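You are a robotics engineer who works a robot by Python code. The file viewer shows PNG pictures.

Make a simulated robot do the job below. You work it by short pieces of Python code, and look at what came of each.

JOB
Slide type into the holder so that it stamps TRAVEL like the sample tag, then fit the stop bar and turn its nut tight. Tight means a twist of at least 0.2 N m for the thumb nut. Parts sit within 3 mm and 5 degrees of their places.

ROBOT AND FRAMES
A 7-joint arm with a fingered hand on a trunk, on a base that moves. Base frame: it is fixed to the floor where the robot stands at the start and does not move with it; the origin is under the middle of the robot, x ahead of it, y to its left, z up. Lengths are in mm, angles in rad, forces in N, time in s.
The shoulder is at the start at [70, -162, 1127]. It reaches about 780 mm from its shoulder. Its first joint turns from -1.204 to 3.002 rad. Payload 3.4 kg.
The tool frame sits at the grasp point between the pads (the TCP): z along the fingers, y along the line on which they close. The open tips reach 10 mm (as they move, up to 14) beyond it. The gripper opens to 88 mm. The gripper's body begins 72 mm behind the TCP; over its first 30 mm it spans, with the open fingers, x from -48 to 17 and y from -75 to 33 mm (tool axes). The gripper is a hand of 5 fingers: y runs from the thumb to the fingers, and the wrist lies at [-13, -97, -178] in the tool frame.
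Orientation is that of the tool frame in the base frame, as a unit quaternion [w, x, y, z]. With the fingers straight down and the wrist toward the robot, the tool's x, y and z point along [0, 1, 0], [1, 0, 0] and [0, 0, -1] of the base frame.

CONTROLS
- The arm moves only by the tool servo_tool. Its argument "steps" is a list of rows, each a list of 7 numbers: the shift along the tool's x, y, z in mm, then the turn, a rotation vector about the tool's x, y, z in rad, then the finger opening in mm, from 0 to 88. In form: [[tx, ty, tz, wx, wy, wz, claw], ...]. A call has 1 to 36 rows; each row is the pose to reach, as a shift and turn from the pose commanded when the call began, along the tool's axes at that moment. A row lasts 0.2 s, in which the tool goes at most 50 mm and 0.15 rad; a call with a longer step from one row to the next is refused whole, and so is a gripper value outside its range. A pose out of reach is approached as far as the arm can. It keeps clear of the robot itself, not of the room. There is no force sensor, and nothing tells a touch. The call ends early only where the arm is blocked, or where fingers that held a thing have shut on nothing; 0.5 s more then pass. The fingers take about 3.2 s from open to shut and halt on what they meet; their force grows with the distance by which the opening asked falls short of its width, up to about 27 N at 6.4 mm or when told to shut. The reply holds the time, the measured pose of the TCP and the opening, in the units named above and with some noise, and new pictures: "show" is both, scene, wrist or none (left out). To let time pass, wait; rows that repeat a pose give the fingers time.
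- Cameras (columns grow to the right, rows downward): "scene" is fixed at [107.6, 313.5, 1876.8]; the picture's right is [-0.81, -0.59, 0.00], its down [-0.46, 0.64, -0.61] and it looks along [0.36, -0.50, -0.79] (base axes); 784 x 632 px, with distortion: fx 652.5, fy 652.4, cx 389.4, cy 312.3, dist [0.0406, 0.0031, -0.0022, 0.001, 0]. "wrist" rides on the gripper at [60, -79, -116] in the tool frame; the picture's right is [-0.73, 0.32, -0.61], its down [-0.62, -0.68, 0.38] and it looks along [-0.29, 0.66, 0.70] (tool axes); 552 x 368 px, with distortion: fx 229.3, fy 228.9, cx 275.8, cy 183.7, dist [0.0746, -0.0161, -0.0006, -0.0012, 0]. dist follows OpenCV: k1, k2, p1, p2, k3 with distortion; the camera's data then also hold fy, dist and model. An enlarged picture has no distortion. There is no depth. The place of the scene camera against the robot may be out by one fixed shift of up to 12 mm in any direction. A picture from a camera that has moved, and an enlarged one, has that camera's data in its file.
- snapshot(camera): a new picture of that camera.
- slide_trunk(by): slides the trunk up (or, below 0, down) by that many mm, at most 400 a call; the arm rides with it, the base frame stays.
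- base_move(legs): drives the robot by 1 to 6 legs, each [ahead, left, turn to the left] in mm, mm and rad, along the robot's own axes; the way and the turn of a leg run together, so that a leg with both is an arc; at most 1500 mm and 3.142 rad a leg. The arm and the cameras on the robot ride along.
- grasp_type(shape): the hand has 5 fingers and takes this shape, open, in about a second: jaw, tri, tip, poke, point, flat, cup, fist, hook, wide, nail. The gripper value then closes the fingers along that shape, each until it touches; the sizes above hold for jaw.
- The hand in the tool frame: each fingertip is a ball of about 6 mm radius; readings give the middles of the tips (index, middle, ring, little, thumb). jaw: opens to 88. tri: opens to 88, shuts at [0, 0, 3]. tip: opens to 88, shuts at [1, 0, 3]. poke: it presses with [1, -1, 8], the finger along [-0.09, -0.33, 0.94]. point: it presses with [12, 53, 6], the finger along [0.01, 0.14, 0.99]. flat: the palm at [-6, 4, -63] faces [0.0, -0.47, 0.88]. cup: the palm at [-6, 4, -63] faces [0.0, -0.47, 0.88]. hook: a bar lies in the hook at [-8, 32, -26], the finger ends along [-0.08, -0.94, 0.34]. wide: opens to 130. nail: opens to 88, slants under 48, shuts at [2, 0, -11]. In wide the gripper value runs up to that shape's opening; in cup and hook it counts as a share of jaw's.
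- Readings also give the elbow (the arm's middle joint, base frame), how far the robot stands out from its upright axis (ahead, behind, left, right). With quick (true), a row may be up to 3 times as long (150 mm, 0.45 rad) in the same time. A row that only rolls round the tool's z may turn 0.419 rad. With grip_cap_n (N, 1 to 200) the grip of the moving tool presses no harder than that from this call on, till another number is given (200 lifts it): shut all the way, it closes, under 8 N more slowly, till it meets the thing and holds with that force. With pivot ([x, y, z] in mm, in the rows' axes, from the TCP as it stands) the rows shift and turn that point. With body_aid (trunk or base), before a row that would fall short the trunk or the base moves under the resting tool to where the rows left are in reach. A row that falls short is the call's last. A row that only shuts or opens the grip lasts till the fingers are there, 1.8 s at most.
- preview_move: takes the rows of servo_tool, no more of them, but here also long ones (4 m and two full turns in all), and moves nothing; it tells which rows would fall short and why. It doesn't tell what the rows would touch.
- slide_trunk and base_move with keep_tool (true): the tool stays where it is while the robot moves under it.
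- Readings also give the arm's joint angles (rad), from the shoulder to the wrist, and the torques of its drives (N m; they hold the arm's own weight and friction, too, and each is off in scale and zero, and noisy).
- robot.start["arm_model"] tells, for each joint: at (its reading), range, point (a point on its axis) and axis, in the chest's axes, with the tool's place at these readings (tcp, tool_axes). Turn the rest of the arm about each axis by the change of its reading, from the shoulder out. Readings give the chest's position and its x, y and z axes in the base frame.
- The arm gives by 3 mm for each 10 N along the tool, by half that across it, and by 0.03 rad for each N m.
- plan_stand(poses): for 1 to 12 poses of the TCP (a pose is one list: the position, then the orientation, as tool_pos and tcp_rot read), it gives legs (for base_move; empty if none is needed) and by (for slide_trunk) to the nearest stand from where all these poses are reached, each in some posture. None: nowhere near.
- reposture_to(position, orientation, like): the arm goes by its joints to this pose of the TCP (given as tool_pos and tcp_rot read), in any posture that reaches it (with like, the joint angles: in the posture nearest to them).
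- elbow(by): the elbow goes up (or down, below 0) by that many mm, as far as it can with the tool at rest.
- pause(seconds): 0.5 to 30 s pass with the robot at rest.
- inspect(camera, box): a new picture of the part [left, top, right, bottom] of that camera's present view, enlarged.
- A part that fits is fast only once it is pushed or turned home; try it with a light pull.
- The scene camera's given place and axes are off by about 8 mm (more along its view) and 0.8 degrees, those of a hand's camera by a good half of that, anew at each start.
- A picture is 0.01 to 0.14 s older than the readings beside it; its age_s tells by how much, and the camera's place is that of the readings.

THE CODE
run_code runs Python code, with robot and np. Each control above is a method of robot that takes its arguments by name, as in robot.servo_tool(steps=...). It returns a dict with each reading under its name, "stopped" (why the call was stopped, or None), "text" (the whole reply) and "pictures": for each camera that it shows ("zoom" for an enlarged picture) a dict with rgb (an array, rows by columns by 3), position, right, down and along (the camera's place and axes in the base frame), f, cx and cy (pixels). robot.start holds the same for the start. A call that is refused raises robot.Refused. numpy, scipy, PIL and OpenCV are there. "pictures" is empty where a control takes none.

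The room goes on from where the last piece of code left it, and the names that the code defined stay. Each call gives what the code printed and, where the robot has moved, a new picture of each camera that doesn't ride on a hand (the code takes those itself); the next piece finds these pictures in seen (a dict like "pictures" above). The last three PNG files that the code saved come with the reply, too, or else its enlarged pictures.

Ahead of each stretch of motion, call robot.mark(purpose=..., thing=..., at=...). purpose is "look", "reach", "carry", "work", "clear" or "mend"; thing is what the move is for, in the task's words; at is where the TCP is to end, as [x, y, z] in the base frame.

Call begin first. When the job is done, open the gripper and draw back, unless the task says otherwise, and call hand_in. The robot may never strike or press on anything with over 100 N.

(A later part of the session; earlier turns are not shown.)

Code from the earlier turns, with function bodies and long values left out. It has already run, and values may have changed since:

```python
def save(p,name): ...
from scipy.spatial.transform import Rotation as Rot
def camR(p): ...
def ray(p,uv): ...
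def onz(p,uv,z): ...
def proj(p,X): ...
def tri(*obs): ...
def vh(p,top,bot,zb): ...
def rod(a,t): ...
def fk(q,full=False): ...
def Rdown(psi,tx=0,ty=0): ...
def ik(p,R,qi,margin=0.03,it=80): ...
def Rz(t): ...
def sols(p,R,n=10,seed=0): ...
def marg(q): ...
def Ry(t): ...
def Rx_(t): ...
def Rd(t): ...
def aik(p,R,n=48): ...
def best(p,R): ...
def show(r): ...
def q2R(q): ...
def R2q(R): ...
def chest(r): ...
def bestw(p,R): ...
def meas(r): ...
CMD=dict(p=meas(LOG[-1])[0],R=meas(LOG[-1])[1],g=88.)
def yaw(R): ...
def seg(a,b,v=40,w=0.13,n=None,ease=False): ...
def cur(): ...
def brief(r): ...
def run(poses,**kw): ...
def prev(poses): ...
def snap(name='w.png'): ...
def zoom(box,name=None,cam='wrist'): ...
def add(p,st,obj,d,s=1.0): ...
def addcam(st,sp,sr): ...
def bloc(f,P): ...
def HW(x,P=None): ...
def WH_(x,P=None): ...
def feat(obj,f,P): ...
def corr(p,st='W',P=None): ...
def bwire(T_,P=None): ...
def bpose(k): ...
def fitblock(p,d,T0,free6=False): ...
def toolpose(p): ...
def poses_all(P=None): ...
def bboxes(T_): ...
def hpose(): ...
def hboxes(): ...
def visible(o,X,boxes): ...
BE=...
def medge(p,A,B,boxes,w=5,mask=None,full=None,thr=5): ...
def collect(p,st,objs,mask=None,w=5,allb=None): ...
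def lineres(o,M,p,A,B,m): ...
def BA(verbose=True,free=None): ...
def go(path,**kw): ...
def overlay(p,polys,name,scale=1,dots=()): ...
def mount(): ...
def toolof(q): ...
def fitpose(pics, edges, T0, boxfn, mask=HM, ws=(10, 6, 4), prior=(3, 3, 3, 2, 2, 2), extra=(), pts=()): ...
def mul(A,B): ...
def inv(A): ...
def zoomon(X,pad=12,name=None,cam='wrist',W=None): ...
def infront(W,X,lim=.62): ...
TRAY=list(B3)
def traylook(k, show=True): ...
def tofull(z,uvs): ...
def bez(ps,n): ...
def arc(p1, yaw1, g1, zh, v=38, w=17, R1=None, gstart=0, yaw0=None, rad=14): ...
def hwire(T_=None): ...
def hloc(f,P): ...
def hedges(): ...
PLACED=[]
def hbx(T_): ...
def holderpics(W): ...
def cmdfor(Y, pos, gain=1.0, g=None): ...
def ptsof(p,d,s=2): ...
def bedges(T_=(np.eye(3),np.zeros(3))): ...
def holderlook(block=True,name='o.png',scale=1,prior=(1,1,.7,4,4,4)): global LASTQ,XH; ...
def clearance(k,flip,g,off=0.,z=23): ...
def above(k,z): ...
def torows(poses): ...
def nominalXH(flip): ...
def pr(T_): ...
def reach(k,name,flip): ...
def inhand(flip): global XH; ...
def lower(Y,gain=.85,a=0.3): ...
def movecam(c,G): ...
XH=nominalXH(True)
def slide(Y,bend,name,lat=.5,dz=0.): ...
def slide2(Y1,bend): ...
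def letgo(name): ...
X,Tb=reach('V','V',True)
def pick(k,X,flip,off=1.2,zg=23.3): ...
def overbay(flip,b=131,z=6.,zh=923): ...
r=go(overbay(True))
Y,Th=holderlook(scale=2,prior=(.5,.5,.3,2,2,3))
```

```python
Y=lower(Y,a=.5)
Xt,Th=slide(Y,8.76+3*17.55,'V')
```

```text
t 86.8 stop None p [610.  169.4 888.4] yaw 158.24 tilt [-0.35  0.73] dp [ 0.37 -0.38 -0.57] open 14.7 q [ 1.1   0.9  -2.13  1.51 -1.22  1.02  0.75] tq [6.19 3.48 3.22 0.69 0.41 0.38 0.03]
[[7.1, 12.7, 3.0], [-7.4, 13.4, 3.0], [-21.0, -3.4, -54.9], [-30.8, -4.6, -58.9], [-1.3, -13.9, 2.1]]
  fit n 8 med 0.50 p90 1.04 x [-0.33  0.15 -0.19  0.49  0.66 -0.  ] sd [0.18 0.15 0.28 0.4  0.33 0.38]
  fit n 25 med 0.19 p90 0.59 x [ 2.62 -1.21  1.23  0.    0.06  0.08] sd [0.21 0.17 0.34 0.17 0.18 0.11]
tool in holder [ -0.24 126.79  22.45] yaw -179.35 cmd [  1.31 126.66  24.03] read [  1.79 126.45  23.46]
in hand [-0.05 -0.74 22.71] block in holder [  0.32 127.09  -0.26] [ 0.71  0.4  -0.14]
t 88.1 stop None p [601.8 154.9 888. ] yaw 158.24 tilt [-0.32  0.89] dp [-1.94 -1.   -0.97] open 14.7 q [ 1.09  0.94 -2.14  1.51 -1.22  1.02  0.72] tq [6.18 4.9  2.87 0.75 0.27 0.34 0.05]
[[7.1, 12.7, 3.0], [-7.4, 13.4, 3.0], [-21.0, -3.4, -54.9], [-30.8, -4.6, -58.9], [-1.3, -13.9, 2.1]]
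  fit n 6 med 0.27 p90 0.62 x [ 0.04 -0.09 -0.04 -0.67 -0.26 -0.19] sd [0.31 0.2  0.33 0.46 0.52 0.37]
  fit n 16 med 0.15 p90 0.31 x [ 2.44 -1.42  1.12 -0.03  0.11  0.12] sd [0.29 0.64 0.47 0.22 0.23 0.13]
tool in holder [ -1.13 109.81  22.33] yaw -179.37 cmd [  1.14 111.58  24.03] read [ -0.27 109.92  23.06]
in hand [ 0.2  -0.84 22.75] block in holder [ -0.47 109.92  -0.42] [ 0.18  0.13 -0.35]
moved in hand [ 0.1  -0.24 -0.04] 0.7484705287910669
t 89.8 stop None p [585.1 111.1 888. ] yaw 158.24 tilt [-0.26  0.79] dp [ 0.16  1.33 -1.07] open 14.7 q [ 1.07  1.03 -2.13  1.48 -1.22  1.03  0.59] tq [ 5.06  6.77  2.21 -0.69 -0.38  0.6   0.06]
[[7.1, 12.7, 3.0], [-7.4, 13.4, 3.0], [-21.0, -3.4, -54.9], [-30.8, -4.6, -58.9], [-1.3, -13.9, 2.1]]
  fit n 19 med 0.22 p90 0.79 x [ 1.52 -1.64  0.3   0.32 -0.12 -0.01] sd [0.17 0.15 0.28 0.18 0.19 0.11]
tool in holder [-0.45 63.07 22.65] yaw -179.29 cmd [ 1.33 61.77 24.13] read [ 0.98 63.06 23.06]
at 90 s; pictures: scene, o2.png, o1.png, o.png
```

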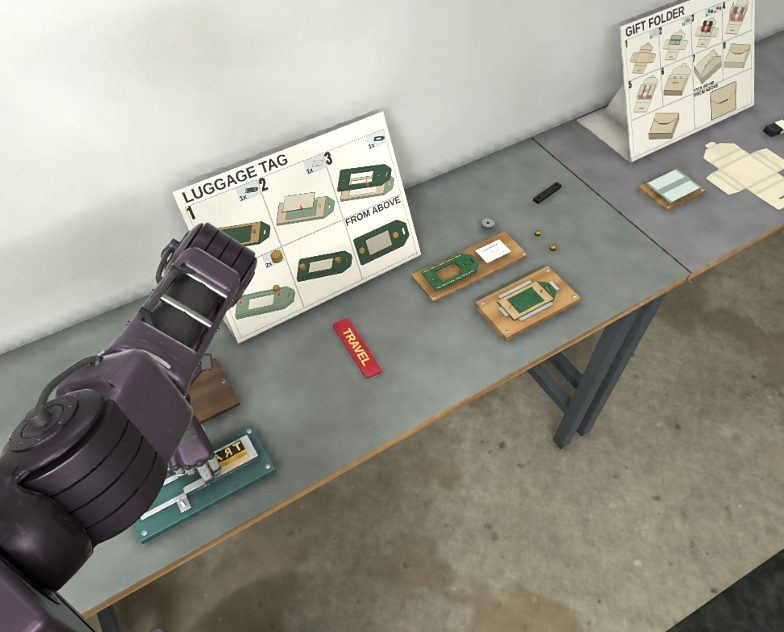

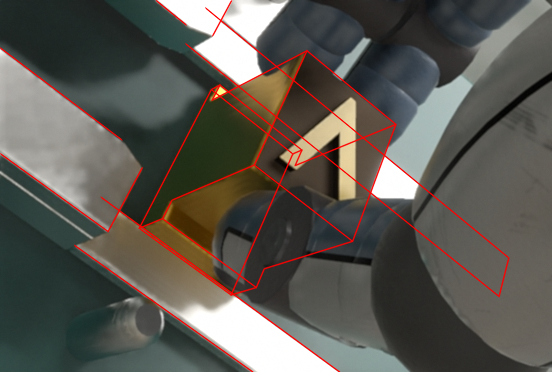

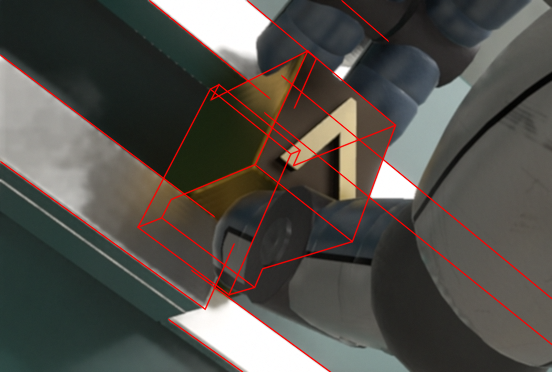

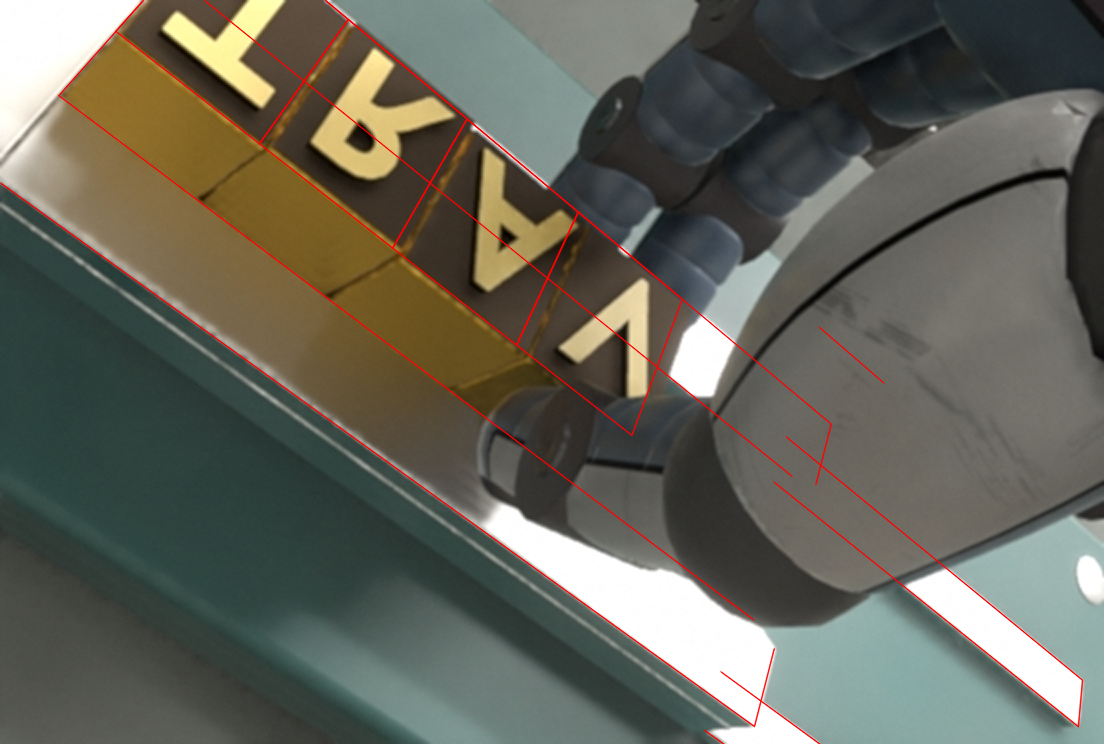

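```python
PLACED[:]=[9,27,45,63]
letgo('V');X,Tb=reach('E','E',False);snap();z=zoom([185,415,280,495],'z.png','scene')
```

```text
t 90.8 stop None p [585.4 109.7 888.8] yaw 158.24 tilt [-0.26  0.79] dp [-0.03 -1.27 -0.27] open 30.9 q [ 1.07  1.03 -2.13  1.48 -1.22  1.03  0.6 ] tq [ 5.59  4.73  2.59  0.48  0.26  0.34 -0.01]
t 96.8 stop None p [755.4  29.6 902.6] yaw -7.70 tilt [0.26 0.23] dp [-0.78 -2.49  0.44] open 31.3 q [ 0.66  1.21 -1.54  1.48  0.09 -0.35  1.58] tq [ 4.3  10.56  4.26  0.71 -0.3  -0.04  0.03]
[[6.5, 21.0, 2.8], [-7.1, 21.7, 2.4], [-21.0, -5.5, -46.9], [-30.0, -7.4, -51.8], [0.4, -22.2, 2.4]]
['E', 'L', 's2', 'k2']
  fit n 53 med 0.74 p90 1.94 x [ 0.47 -0.29  0.69  0.1   0.2  -0.13] sd [0.04 0.03 0.07 0.08 0.1  0.04]
  fit n 8 med 0.39 p90 0.87 x [ 0.03  0.01  0.    0.03  0.02 -0.09] sd [0.08 0.08 0.1  0.1  0.09 0.42]
tool in E [ 0.65 -1.12 40.56] yaw 0.45 tilt [0.44 0.32]
at 97 s; pictures: scene, o.png, w.png, z.png
```

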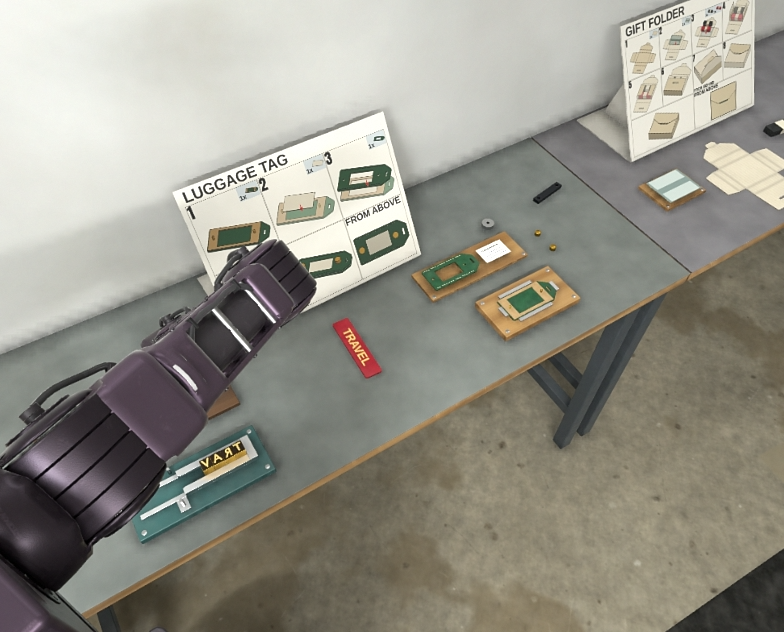

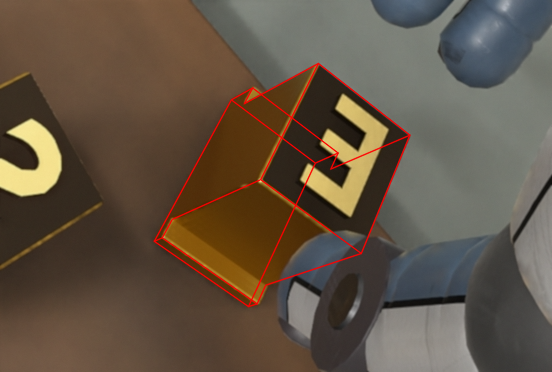

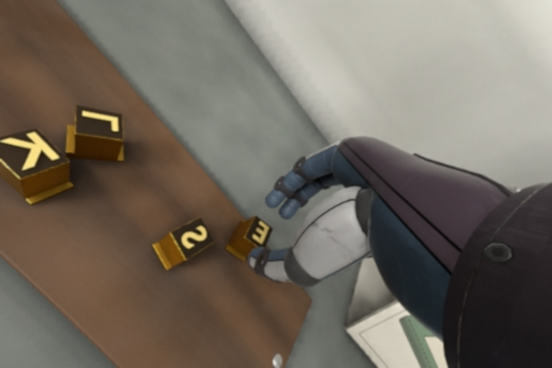

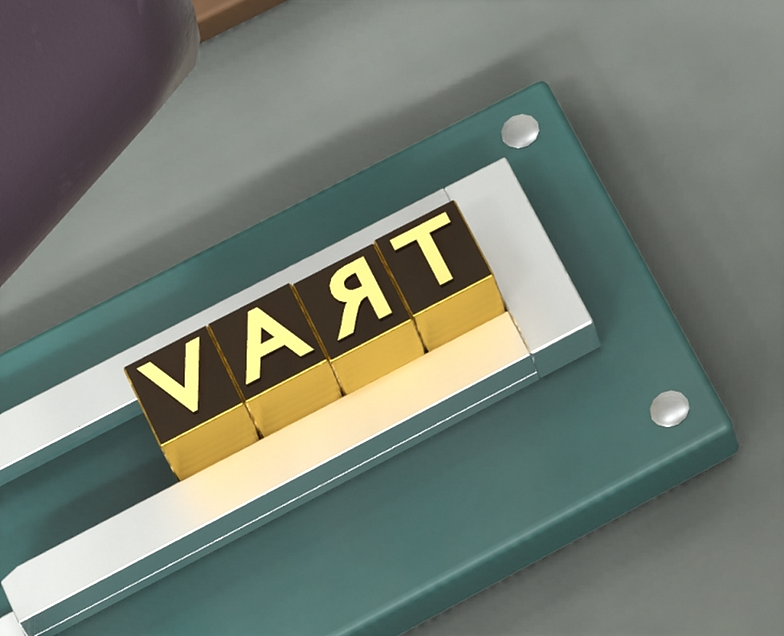

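```python
pick('E',X,False);BEH=[e for e in BE if e!=('BLft','BRft')];inhand(False);TRAY.remove('E')
robot.mark(purpose='carry',thing='type E',at=[float(v) for v in HW([0,126,23.4])])
r=go(overbay(False));print(r['fingertips'])
Y,Th=holderlook(scale=2,prior=(.5,.5,.3,2,2,3))
```

```text
t 97.7 stop None p [755.4  32.2 884.2] yaw -8.19 tilt [0.43 0.38] dp [-1.52 -1.23 -0.69] open 31.3 q [ 0.61  1.16 -1.5   1.41  0.05 -0.34  1.61] tq [ 4.4   9.97  4.25  0.55 -0.27 -0.07  0.07]
['E', 'L', 's2', 'k2']
  fit n 51 med 0.68 p90 1.80 x [ 0.44  0.39 -0.65  0.02  0.15 -0.12] sd [0.04 0.03 0.06 0.07 0.1  0.04]
  fit n 8 med 0.37 p90 0.80 x [ 0.01 -0.01  0.    0.04  0.02 -0.01] sd [0.08 0.08 0.1  0.1  0.1  0.39]
tool in E [ 1.55  0.82 23.65] yaw -0.09 tilt [0.38 0.43]
t 99.3 stop None p [755.6  31.9 884.2] yaw -8.11 tilt [0.43 0.38] dp [-0.83 -1.12 -0.52] open 17.6 q [ 0.61  1.16 -1.5   1.41  0.05 -0.33  1.61] tq [ 4.75 10.58  4.07  0.22 -0.21  0.02  0.03]
[[6.7, 14.8, 3.3], [-8.4, 13.5, 3.0], [-21.1, -6.2, -50.7], [-29.9, -7.3, -56.2], [0.4, -12.5, 2.1]]
  fit n 7 med 0.18 p90 5.36 x [ 1.46 -0.13 -0.2  -0.38  0.55 -2.28] sd [0.37 0.21 0.44 0.3  0.53 0.44]
[ 1.33 -0.18 -0.19] [-0.38  0.55 -2.28]
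t 102.1 stop None p [609.5 175.3 892.8] yaw -20.04 tilt [ 0.13 -0.19] dp [-0.71  1.06 -1.63] open 17.6 q [ 0.25  1.13 -1.49  2.07 -0.33 -1.17  2.01] tq [ 2.08  8.73  2.48  2.65 -0.56 -0.17  0.01]
[[6.9, 14.3, 2.7], [-6.6, 14.5, 3.4], [-20.5, -4.4, -54.7], [-30.7, -4.7, -59.8], [0.0, -13.5, 2.3]]
  fit n 8 med 0.44 p90 0.92 x [-0.27 -0.09  0.01 -0.07 -0.21 -0.68] sd [0.17 0.12 0.24 0.33 0.34 0.38]
  fit n 16 med 0.10 p90 0.38 x [ 0.05  0.48  0.72  0.02 -0.02 -0.01] sd [0.25 0.12 0.47 0.22 0.23 0.13]
tool in holder [ -1.01 129.89  27.73] yaw 2.57 cmd [  0.14 131.01  29.49] read [ -0.92 131.72  27.86]
in hand [-0.26 -0.09 23.48] block in holder [ -0.97 129.6    4.25] [-0.52  0.02 -0.39]
at 102 s; pictures: scene, o1.png, o.png
```

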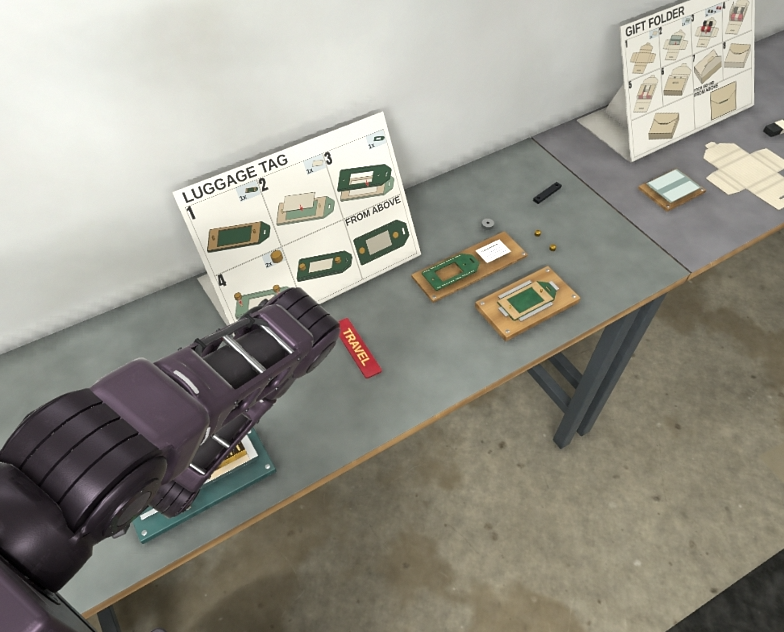

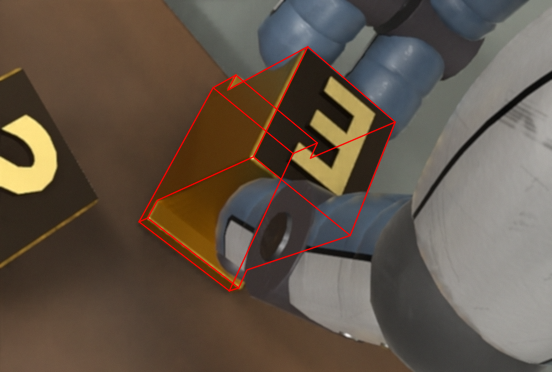

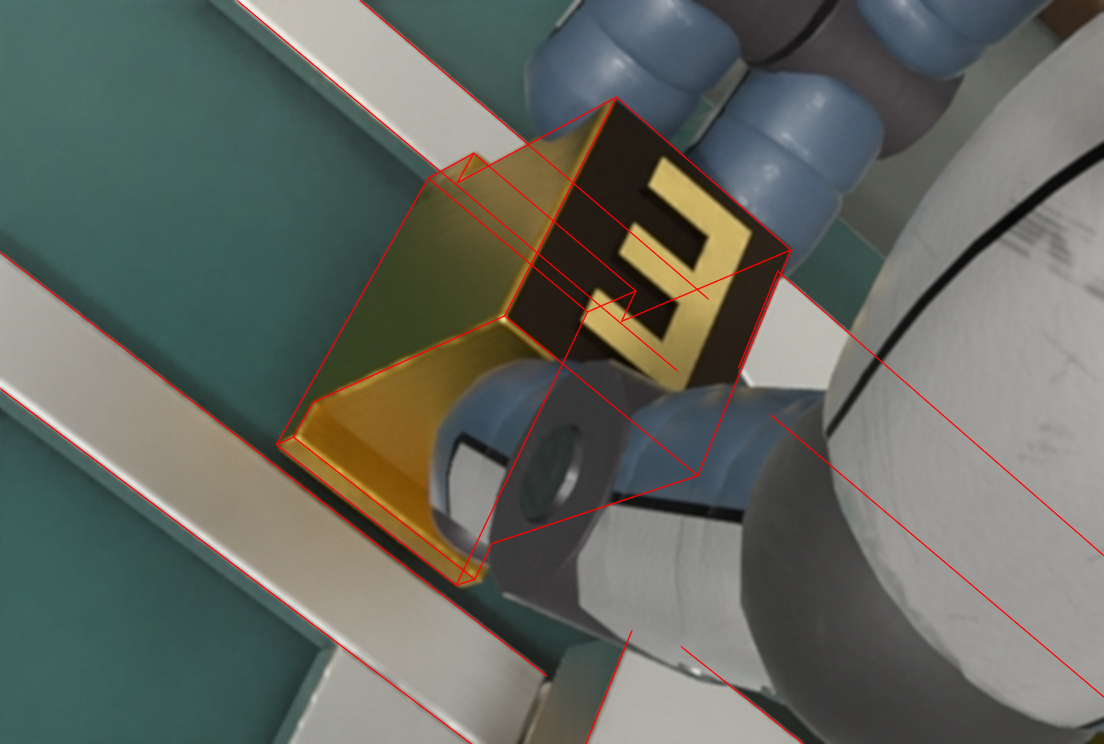

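```python
BEH=[e for e in BE if e!=('BLfb','BRfb')]
Y=lower(Y,a=.4)
Xt,Th=slide(Y,81-.3,'E')
```

```text
t 103.1 stop None p [608.2 168.8 889.9] yaw -19.95 tilt [0.43 0.58] dp [-1.48 -0.6  -0.18] open 17.6 q [ 0.24  1.14 -1.48  2.05 -0.34 -1.13  2.03] tq [ 2.27  8.64  2.41  2.77 -0.52 -0.2   0.03]
[[6.9, 14.3, 2.7], [-6.6, 14.5, 3.4], [-20.5, -4.4, -54.7], [-30.7, -4.7, -59.8], [0.0, -13.5, 2.3]]
  fit n 8 med 0.38 p90 0.62 x [ 0.05 -0.05  0.   -0.1  -0.11  0.37] sd [0.19 0.13 0.28 0.31 0.34 0.37]
  fit n 18 med 0.15 p90 0.41 x [-0.32  0.42  1.43  0.06 -0.01 -0.07] sd [0.23 0.12 0.42 0.21 0.23 0.12]
tool in holder [  0.58 125.2   23.75] yaw 2.58 cmd [  1.5  126.33  25.14] read [  0.36 125.21  24.96]
in hand [-0.35 -0.03 23.48] block in holder [  0.58 125.12   0.26] [ 0.09  0.21 -0.  ]
t 104.4 stop None p [602.5 155.9 889.2] yaw -19.95 tilt [0.43 0.58] dp [-1.92 -1.48 -0.72] open 17.2 q [ 0.22  1.17 -1.48  2.04 -0.36 -1.1   2.06] tq [ 1.9  10.23  2.54  2.21 -0.64 -0.19  0.05]
[[7.2, 14.5, 3.0], [-6.6, 14.5, 3.4], [-20.5, -4.4, -54.7], [-30.7, -4.7, -59.8], [0.0, -13.5, 2.3]]
  fit n 8 med 0.27 p90 0.63 x [ 0.01 -0.15 -0.02  0.15  0.5   1.2 ] sd [0.19 0.13 0.29 0.31 0.33 0.37]
  fit n 18 med 0.22 p90 0.67 x [0.7  0.95 0.85 0.13 0.   0.05] sd [0.23 0.13 0.43 0.2  0.23 0.12]
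tool in holder [  0.25 111.87  23.79] yaw 2.52 cmd [  1.21 113.21  24.98] read [ -0.   111.11  24.26]
in hand [-0.48 -0.14 23.49] block in holder [  0.15 111.62   0.3 ] [0.16 0.66 1.14]
moved in hand [-0.11 -0.13 -0.01] 1.3095395439808462
t 105.7 stop None p [590.8 128.6 890.6] yaw -19.95 tilt [0.37 0.68] dp [-1.29  0.99  0.58] open 16.9 q [ 0.18  1.24 -1.48  2.02 -0.42 -1.02  2.13] tq [ 0.86 12.68  1.55  0.99 -0.17 -0.61 -0.04]
[[7.2, 14.5, 3.0], [-6.6, 14.5, 3.4], [-20.5, -4.4, -54.7], [-30.7, -4.7, -59.8], [0.0, -13.5, 2.3]]
  fit n 28 med 0.23 p90 0.56 x [ 0.04  0.58  0.18 -0.09 -0.14 -0.14] sd [0.15 0.07 0.26 0.18 0.18 0.11]
tool in holder [-0.16 80.66 23.52] yaw 2.62 cmd [ 1.15 80.99 25.08] read [-0.42 81.41 25.66]
at 106 s; pictures: scene, o2.png, o1.png, o.png
```

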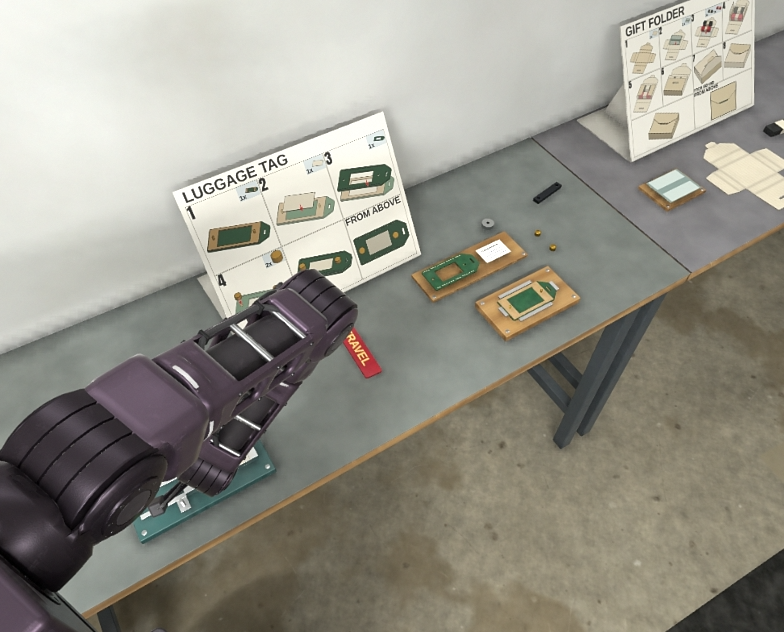

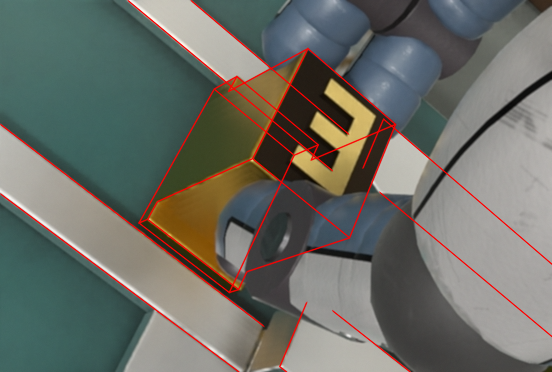

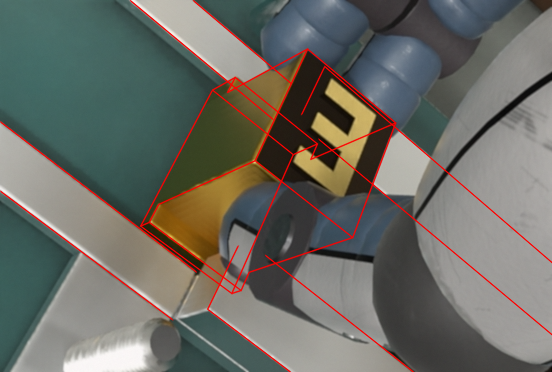

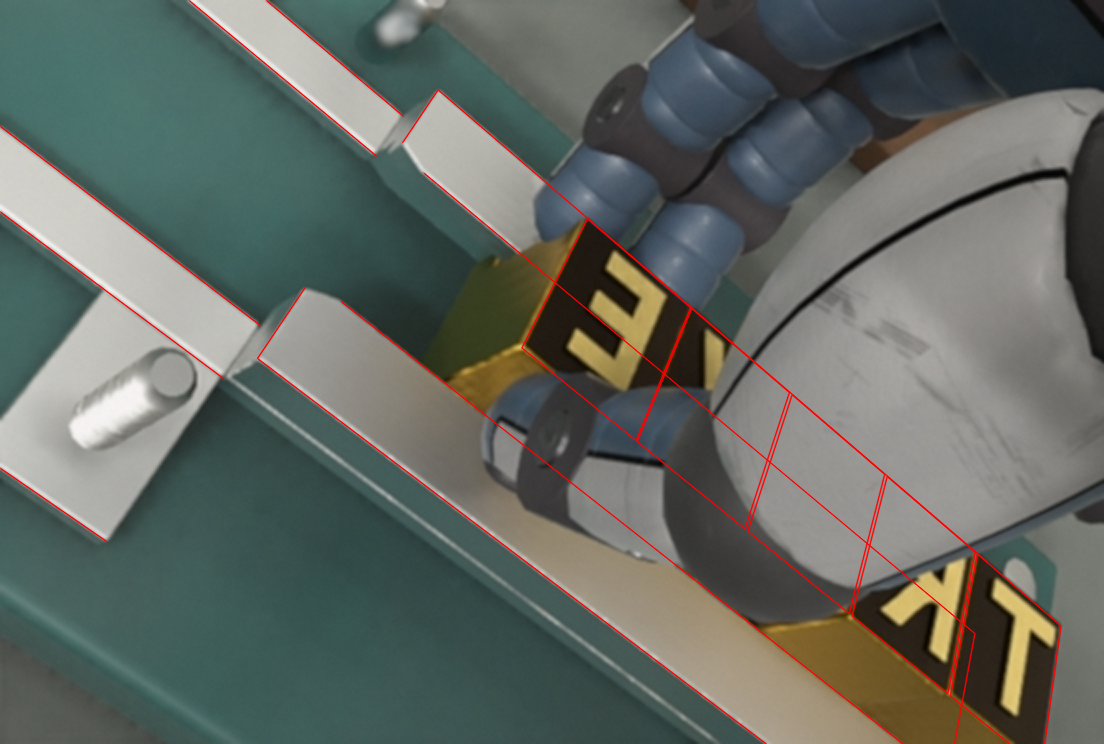

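```python
PLACED.append(81);BEH=list(BE);print(clearance('L',1,30,2.5))
letgo('E');X,Tb=reach('L','L',True);snap();z=zoom([175,415,280,505],'z.png','scene')
```

```text
{'th': (1.8, 'k2'), 'ix': (40.7, 'k2'), 'mi': (33.0, 'k2')}
t 106.7 stop None p [590.6 128.7 890.6] yaw -19.95 tilt [0.34 0.52] dp [-1.98 -0.11  0.58] open 31.8 q [ 0.18  1.24 -1.48  2.02 -0.42 -1.02  2.13] tq [ 1.96  9.76  2.05  2.07 -0.45 -0.19  0.03]
t 109.3 stop None p [765.5 144.6 902.9] yaw -57.95 tilt [ 0.25 -0.05] dp [-1.5   0.21  0.74] open 31.9 q [ 0.56  0.84 -1.27  1.66  0.22 -1.42  2.06] tq [ 5.49  6.22  4.13  1.86 -0.61 -0.25  0.08]
[[6.8, 20.3, 2.9], [-7.0, 21.3, 2.0], [-21.5, -6.4, -45.6], [-31.2, -7.6, -52.8], [0.4, -22.0, 1.6]]
['L', 'N']
  fit n 13 med 0.58 p90 1.03 x [ 1.01 -0.03  1.2   0.29 -0.23  0.78] sd [0.05 0.07 0.23 0.18 0.18 0.05]
  fit n 9 med 0.27 p90 0.77 x [ 0.01 -0.03 -0.   -0.01 -0.02 -0.64] sd [0.07 0.07 0.1  0.1  0.09 0.32]
tool in L [-1.07  1.04 41.16] yaw 179.87 tilt [-0.35  0.14]
at 109 s; pictures: scene, o.png, w.png, z.png
```

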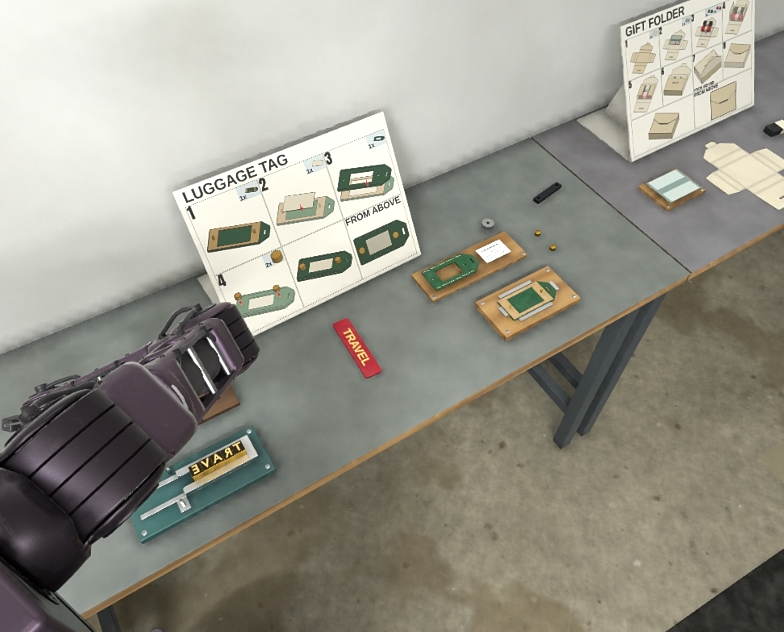

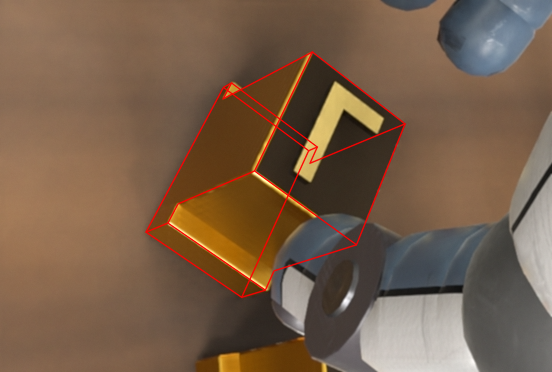

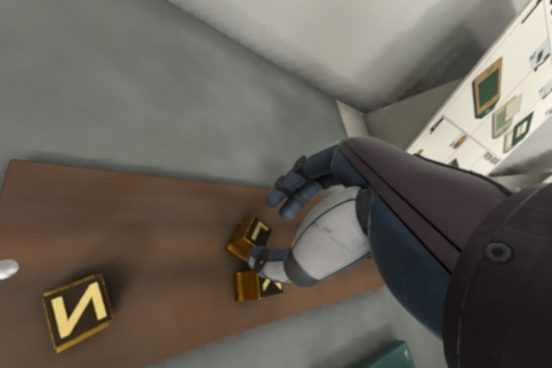

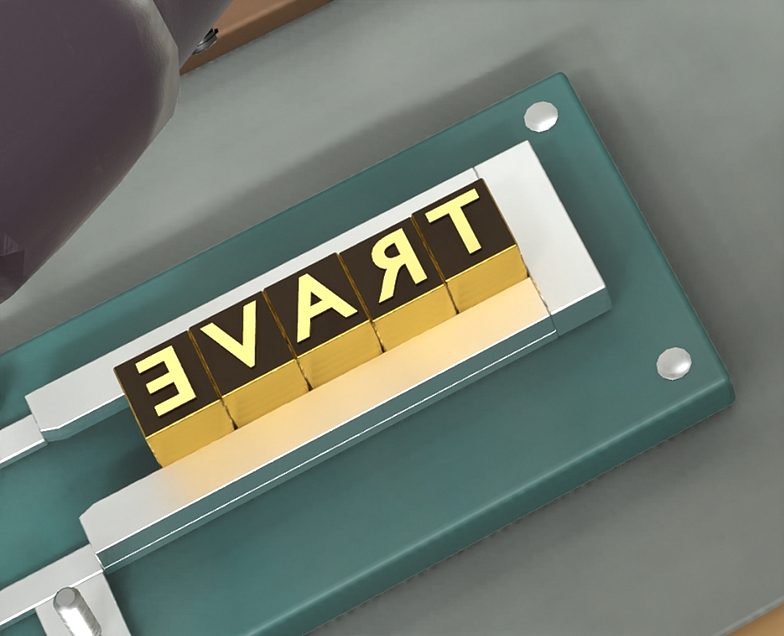

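```python
CMD['g']=27
pick('L',X,True,1.6);inhand(True);TRAY.remove('L')
robot.mark(purpose='carry',thing='type L',at=[float(v) for v in HW([0,126,23.4])])
path=overbay(True);print(len(path))
r=go(path);print(r['fingertips'])
Y,Th=holderlook(scale=2,prior=(.5,.5,.3,2,2,3))
```

```text
t 110.4 stop None p [766.6 144.3 882.9] yaw -57.73 tilt [ 0.39 -0.12] dp [-1.31 -0.03 -1.39] open 26.3 q [ 0.54  0.81 -1.27  1.58  0.2  -1.38  2.06] tq [ 5.56  6.84  4.08  1.83 -0.57 -0.12  0.04]
['L', 'N']
  fit n 12 med 1.25 p90 3.39 x [ 1.81  0.52  2.1  -0.33 -0.17  1.13] sd [0.05 0.08 0.24 0.2  0.2  0.05]
  fit n 9 med 0.40 p90 2.04 x [-0.06 -0.21 -0.02 -0.   -0.02 -2.49] sd [0.08 0.07 0.1  0.1  0.1  0.34]
tool in L [-0.54  1.35 21.05] yaw -178.53 tilt [ 0.1  -0.31]
t 111.9 stop None p [768.  144.5 884.5] yaw -58.06 tilt [ 0.39 -0.13] dp [-0.91 -0.02 -0.92] open 14.5 q [ 0.54  0.81 -1.27  1.58  0.2  -1.38  2.06] tq [ 5.98  6.23  4.12  1.79 -0.61 -0.17  0.03]
[[7.1, 12.3, 2.7], [-7.8, 12.7, 3.3], [-21.0, -5.9, -49.8], [-30.2, -6.8, -54.3], [0.5, -14.3, 2.0]]
  fit n 6 med 0.15 p90 5.31 x [ 0.59  0.97 -0.24 -0.33 -0.47  1.33] sd [0.23 0.22 0.45 0.33 0.88 0.5 ]
[ 0.7   0.89 -0.24] [-0.33 -0.47  1.33]
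36
t 119.5 stop None p [609.6 172.1 894.2] yaw 156.33 tilt [-0.06  0.1 ] dp [ 0.02 -1.33 -1.09] open 14.4 q [ 1.13  0.91 -2.16  1.55 -1.21  0.99  0.8 ] tq [6.41 4.54 3.13 1.06 0.27 0.29 0.03]
[[8.6, 11.5, 3.8], [-7.1, 12.6, 2.6], [-21.4, -4.2, -54.5], [-31.0, -5.2, -58.4], [0.9, -14.3, 2.2]]
  fit n 8 med 0.42 p90 1.62 x [-0.41 -1.15 -0.09 -0.39 -0.86 -1.24] sd [0.17 0.14 0.24 0.4  0.34 0.37]
  fit n 23 med 0.24 p90 0.45 x [ 3.16 -2.15  0.31  0.    0.18  0.11] sd [0.23 0.18 0.43 0.21 0.21 0.12]
tool in holder [ -1.94 129.5   28.33] yaw 178.75 cmd [ -0.13 130.01  30.35] read [  0.39 128.79  29.26]
in hand [ 0.36 -1.72 23.62] block in holder [ -0.14 129.13   4.72] [-0.67 -1.57 -1.16]
at 120 s; pictures: scene, o1.png, o.png
```

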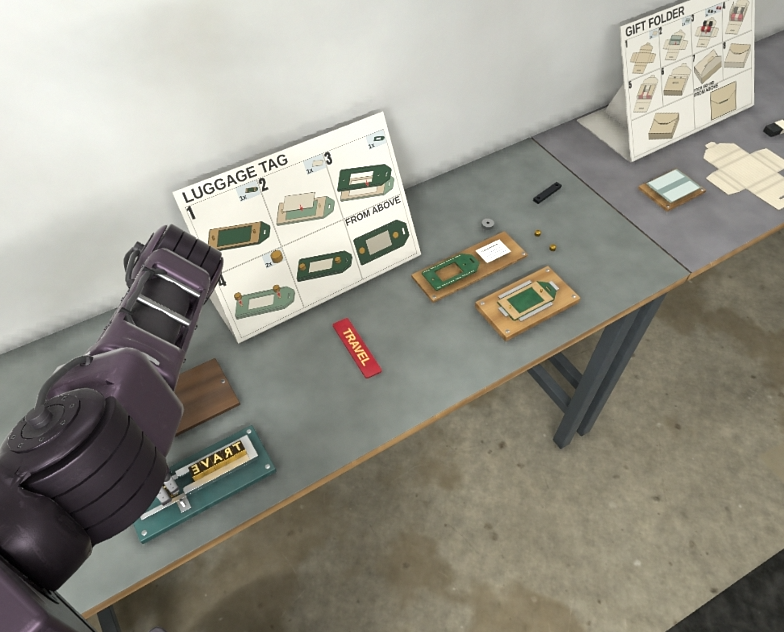

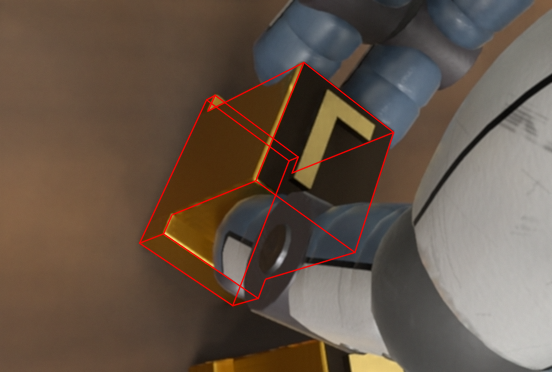

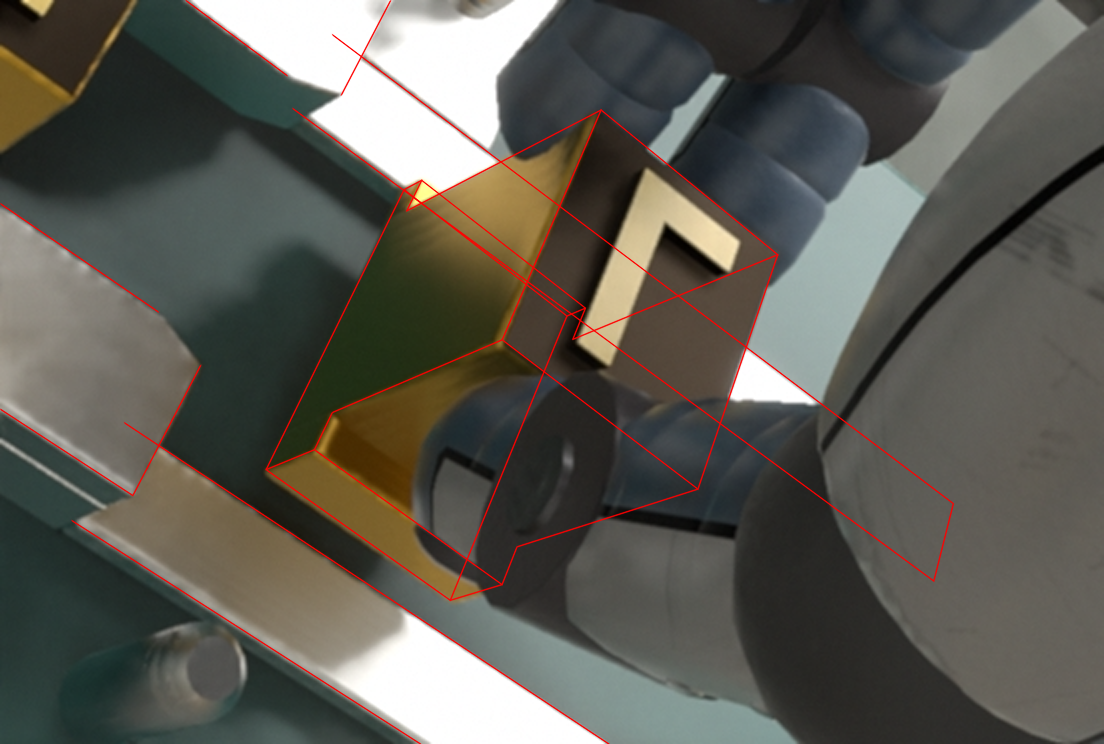

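```python
Y=lower(Y,a=.5)
Xt,Th=slide(Y,99-.4,'L',dz=.1)
```

```text
t 120.4 stop None p [609.  170.4 890.5] yaw 157.32 tilt [-0.6   1.11] dp [ 0.14  1.82 -0.01] open 14.5 q [ 1.11  0.9  -2.15  1.51 -1.19  1.01  0.74] tq [ 5.55  4.82  2.57 -0.09 -0.04  0.22 -0.02]
[[8.6, 11.5, 3.8], [-7.1, 12.6, 2.6], [-21.4, -4.2, -54.5], [-31.0, -5.2, -58.4], [1.3, -14.2, 1.3]]
  fit n 7 med 0.56 p90 1.06 x [ 0.13  0.19  0.23 -0.68 -2.37  0.01] sd [0.19 0.16 0.31 0.43 0.35 0.42]
  fit n 23 med 0.29 p90 0.67 x [ 3.43 -1.66  0.06  0.15  0.14 -0.01] sd [0.22 0.23 0.38 0.18 0.2  0.12]
tool in holder [ -0.64 126.53  25.05] yaw 179.77 cmd [  1.06 125.26  25.57] read [  0.49 126.99  25.56]
in hand [ 0.31 -2.37 23.37] block in holder [  1.46 126.49   1.66] [-0.71 -3.03 -0.13]
Traceback (most recent call last):
  File "code65", line 2, in <module>
    Y=lower(Y,a=.5)
  File "code50", line 6, in lower
    if Y[1][2]>1.0 or abs(Y[1][0])>1.3 or Rot.from_matrix(Y[0]).magnitude()>.055: raise RuntimeError('check landing')
                                                                                  ^^^^^^^^^^^^^^^^^^^^^^^^^^^^^^^^^^^
RuntimeError: check landing
at 120 s; pictures: scene, o2.png
```

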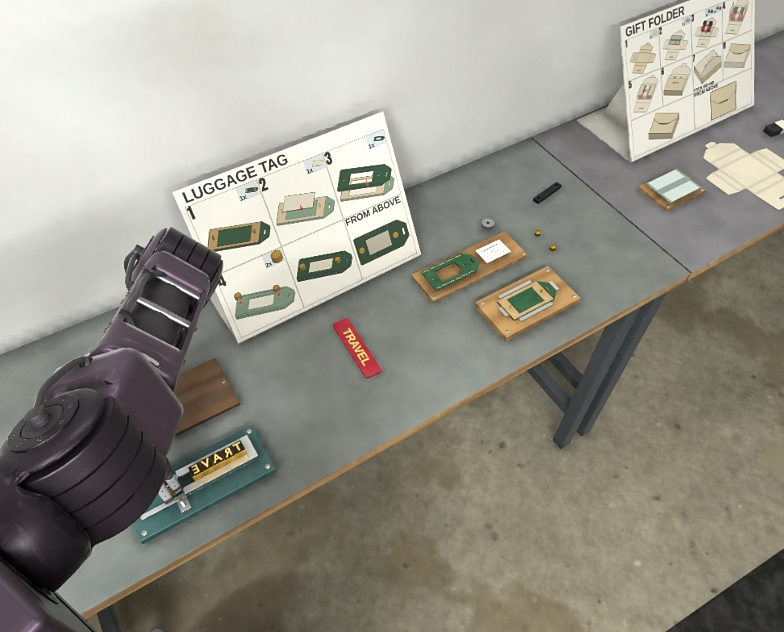

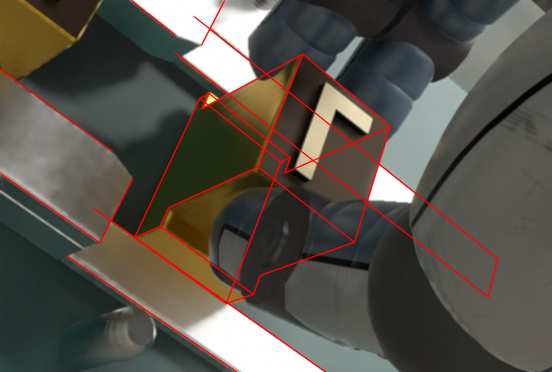

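```python
robot.mark(purpose='mend',thing='type L',at=[float(v) for v in HW([-.4,125.5,24.8])])
R1=CMD['R'].copy()
r=go([(HW([.2,126,26.3]),R1,0),(HW([-.6,126,25.8]),R1,0),(HW([-.4,125.5,24.7]),R1,0)]);print(r['fingertips'])
Y,Th=holderlook(scale=2,prior=(.5,.5,.3,2,2,3))
```

```text
t 121.1 stop None p [607.9 170.5 889.6] yaw 157.26 tilt [-0.38  0.99] dp [ 0.29  1.14 -0.04] open 14.5 q [ 1.11  0.91 -2.15  1.52 -1.2   1.    0.74] tq [4.87 4.74 2.03 0.1  0.14 0.35 0.01]
[[8.6, 11.5, 3.8], [-7.1, 12.6, 2.6], [-21.4, -4.2, -54.5], [-31.0, -5.2, -58.4], [-0.3, -13.3, 1.7]]
  fit n 7 med 0.35 p90 2.17 x [ 0.18  0.19  0.09  0.27 -1.07  1.01] sd [0.21 0.15 0.25 0.46 0.41 0.45]
  fit n 24 med 0.30 p90 0.59 x [ 2.56 -0.58  0.98  0.11  0.17  0.03] sd [0.21 0.2  0.37 0.18 0.19 0.11]
tool in holder [ -1.51 125.89  24.7 ] yaw 179.73 cmd [ -0.4 125.5  24.7] read [ -0.57 126.67  24.66]
in hand [ 0.06 -2.78 23.25] block in holder [  1.04 126.1    1.42] [-0.45 -4.21  0.86]
at 121 s; pictures: scene, o.png
```

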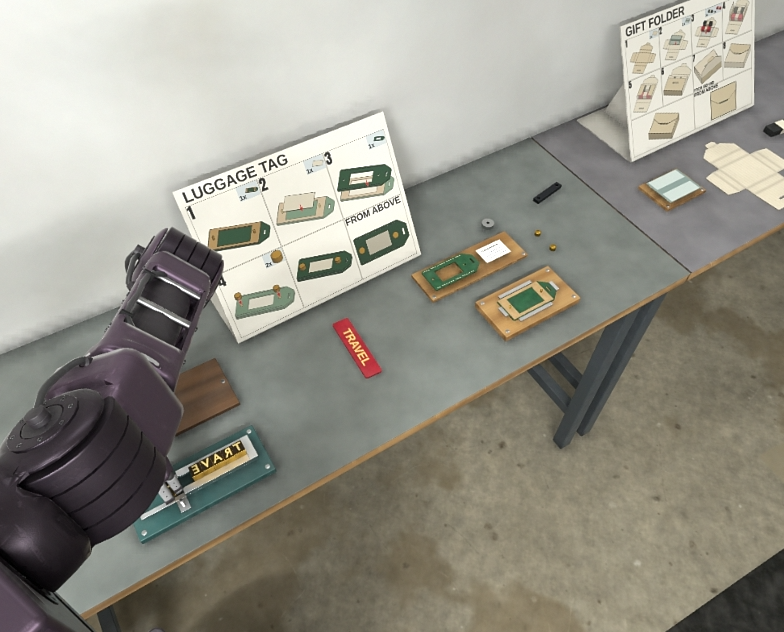

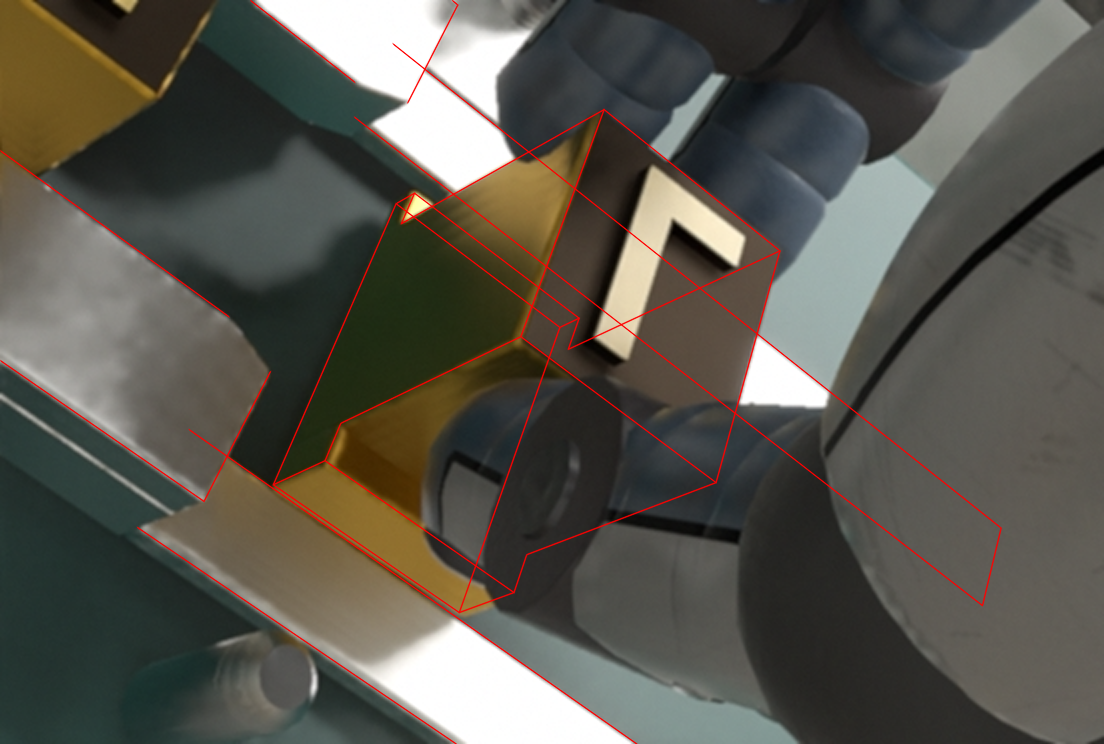

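```python
r=go([cmdfor(Y,[.6,126.3,3.6],.35),cmdfor(Y,[0,126.5,4.2],.7)]);print(r['fingertips'])
Y,Th=holderlook(scale=2,prior=(.5,.5,.3,2,2,3))
```

```text
t 122.0 stop None p [606.7 168.6 890.8] yaw 156.69 tilt [-3.25  2.66] dp [-1.17 -0.96 -1.7 ] open 14.5 q [ 1.09  0.89 -2.13  1.46 -1.12  1.06  0.68] tq [6.37 4.19 2.98 0.64 0.29 0.41 0.04]
[[8.6, 11.5, 3.8], [-7.1, 12.6, 2.6], [-21.4, -4.2, -54.5], [-31.0, -5.2, -58.4], [1.0, -14.5, 1.3]]
  fit n 8 med 0.36 p90 0.88 x [ 0.1  -0.48  0.05  0.03  2.12 -0.21] sd [0.17 0.14 0.23 0.39 0.31 0.38]
  fit n 23 med 0.20 p90 0.45 x [ 3.12 -1.91  0.66  0.02  0.13  0.03] sd [0.23 0.21 0.36 0.18 0.19 0.12]
tool in holder [ -2.32 125.66  25.6 ] yaw 179.20 cmd [ -0.24 125.79  27.56] read [ -0.95 124.45  25.86]
in hand [ 0.54 -2.41 23.22] block in holder [ -1.5  125.54   2.27] [-0.04  1.24  0.1 ]
at 122 s; pictures: scene, o.png
```

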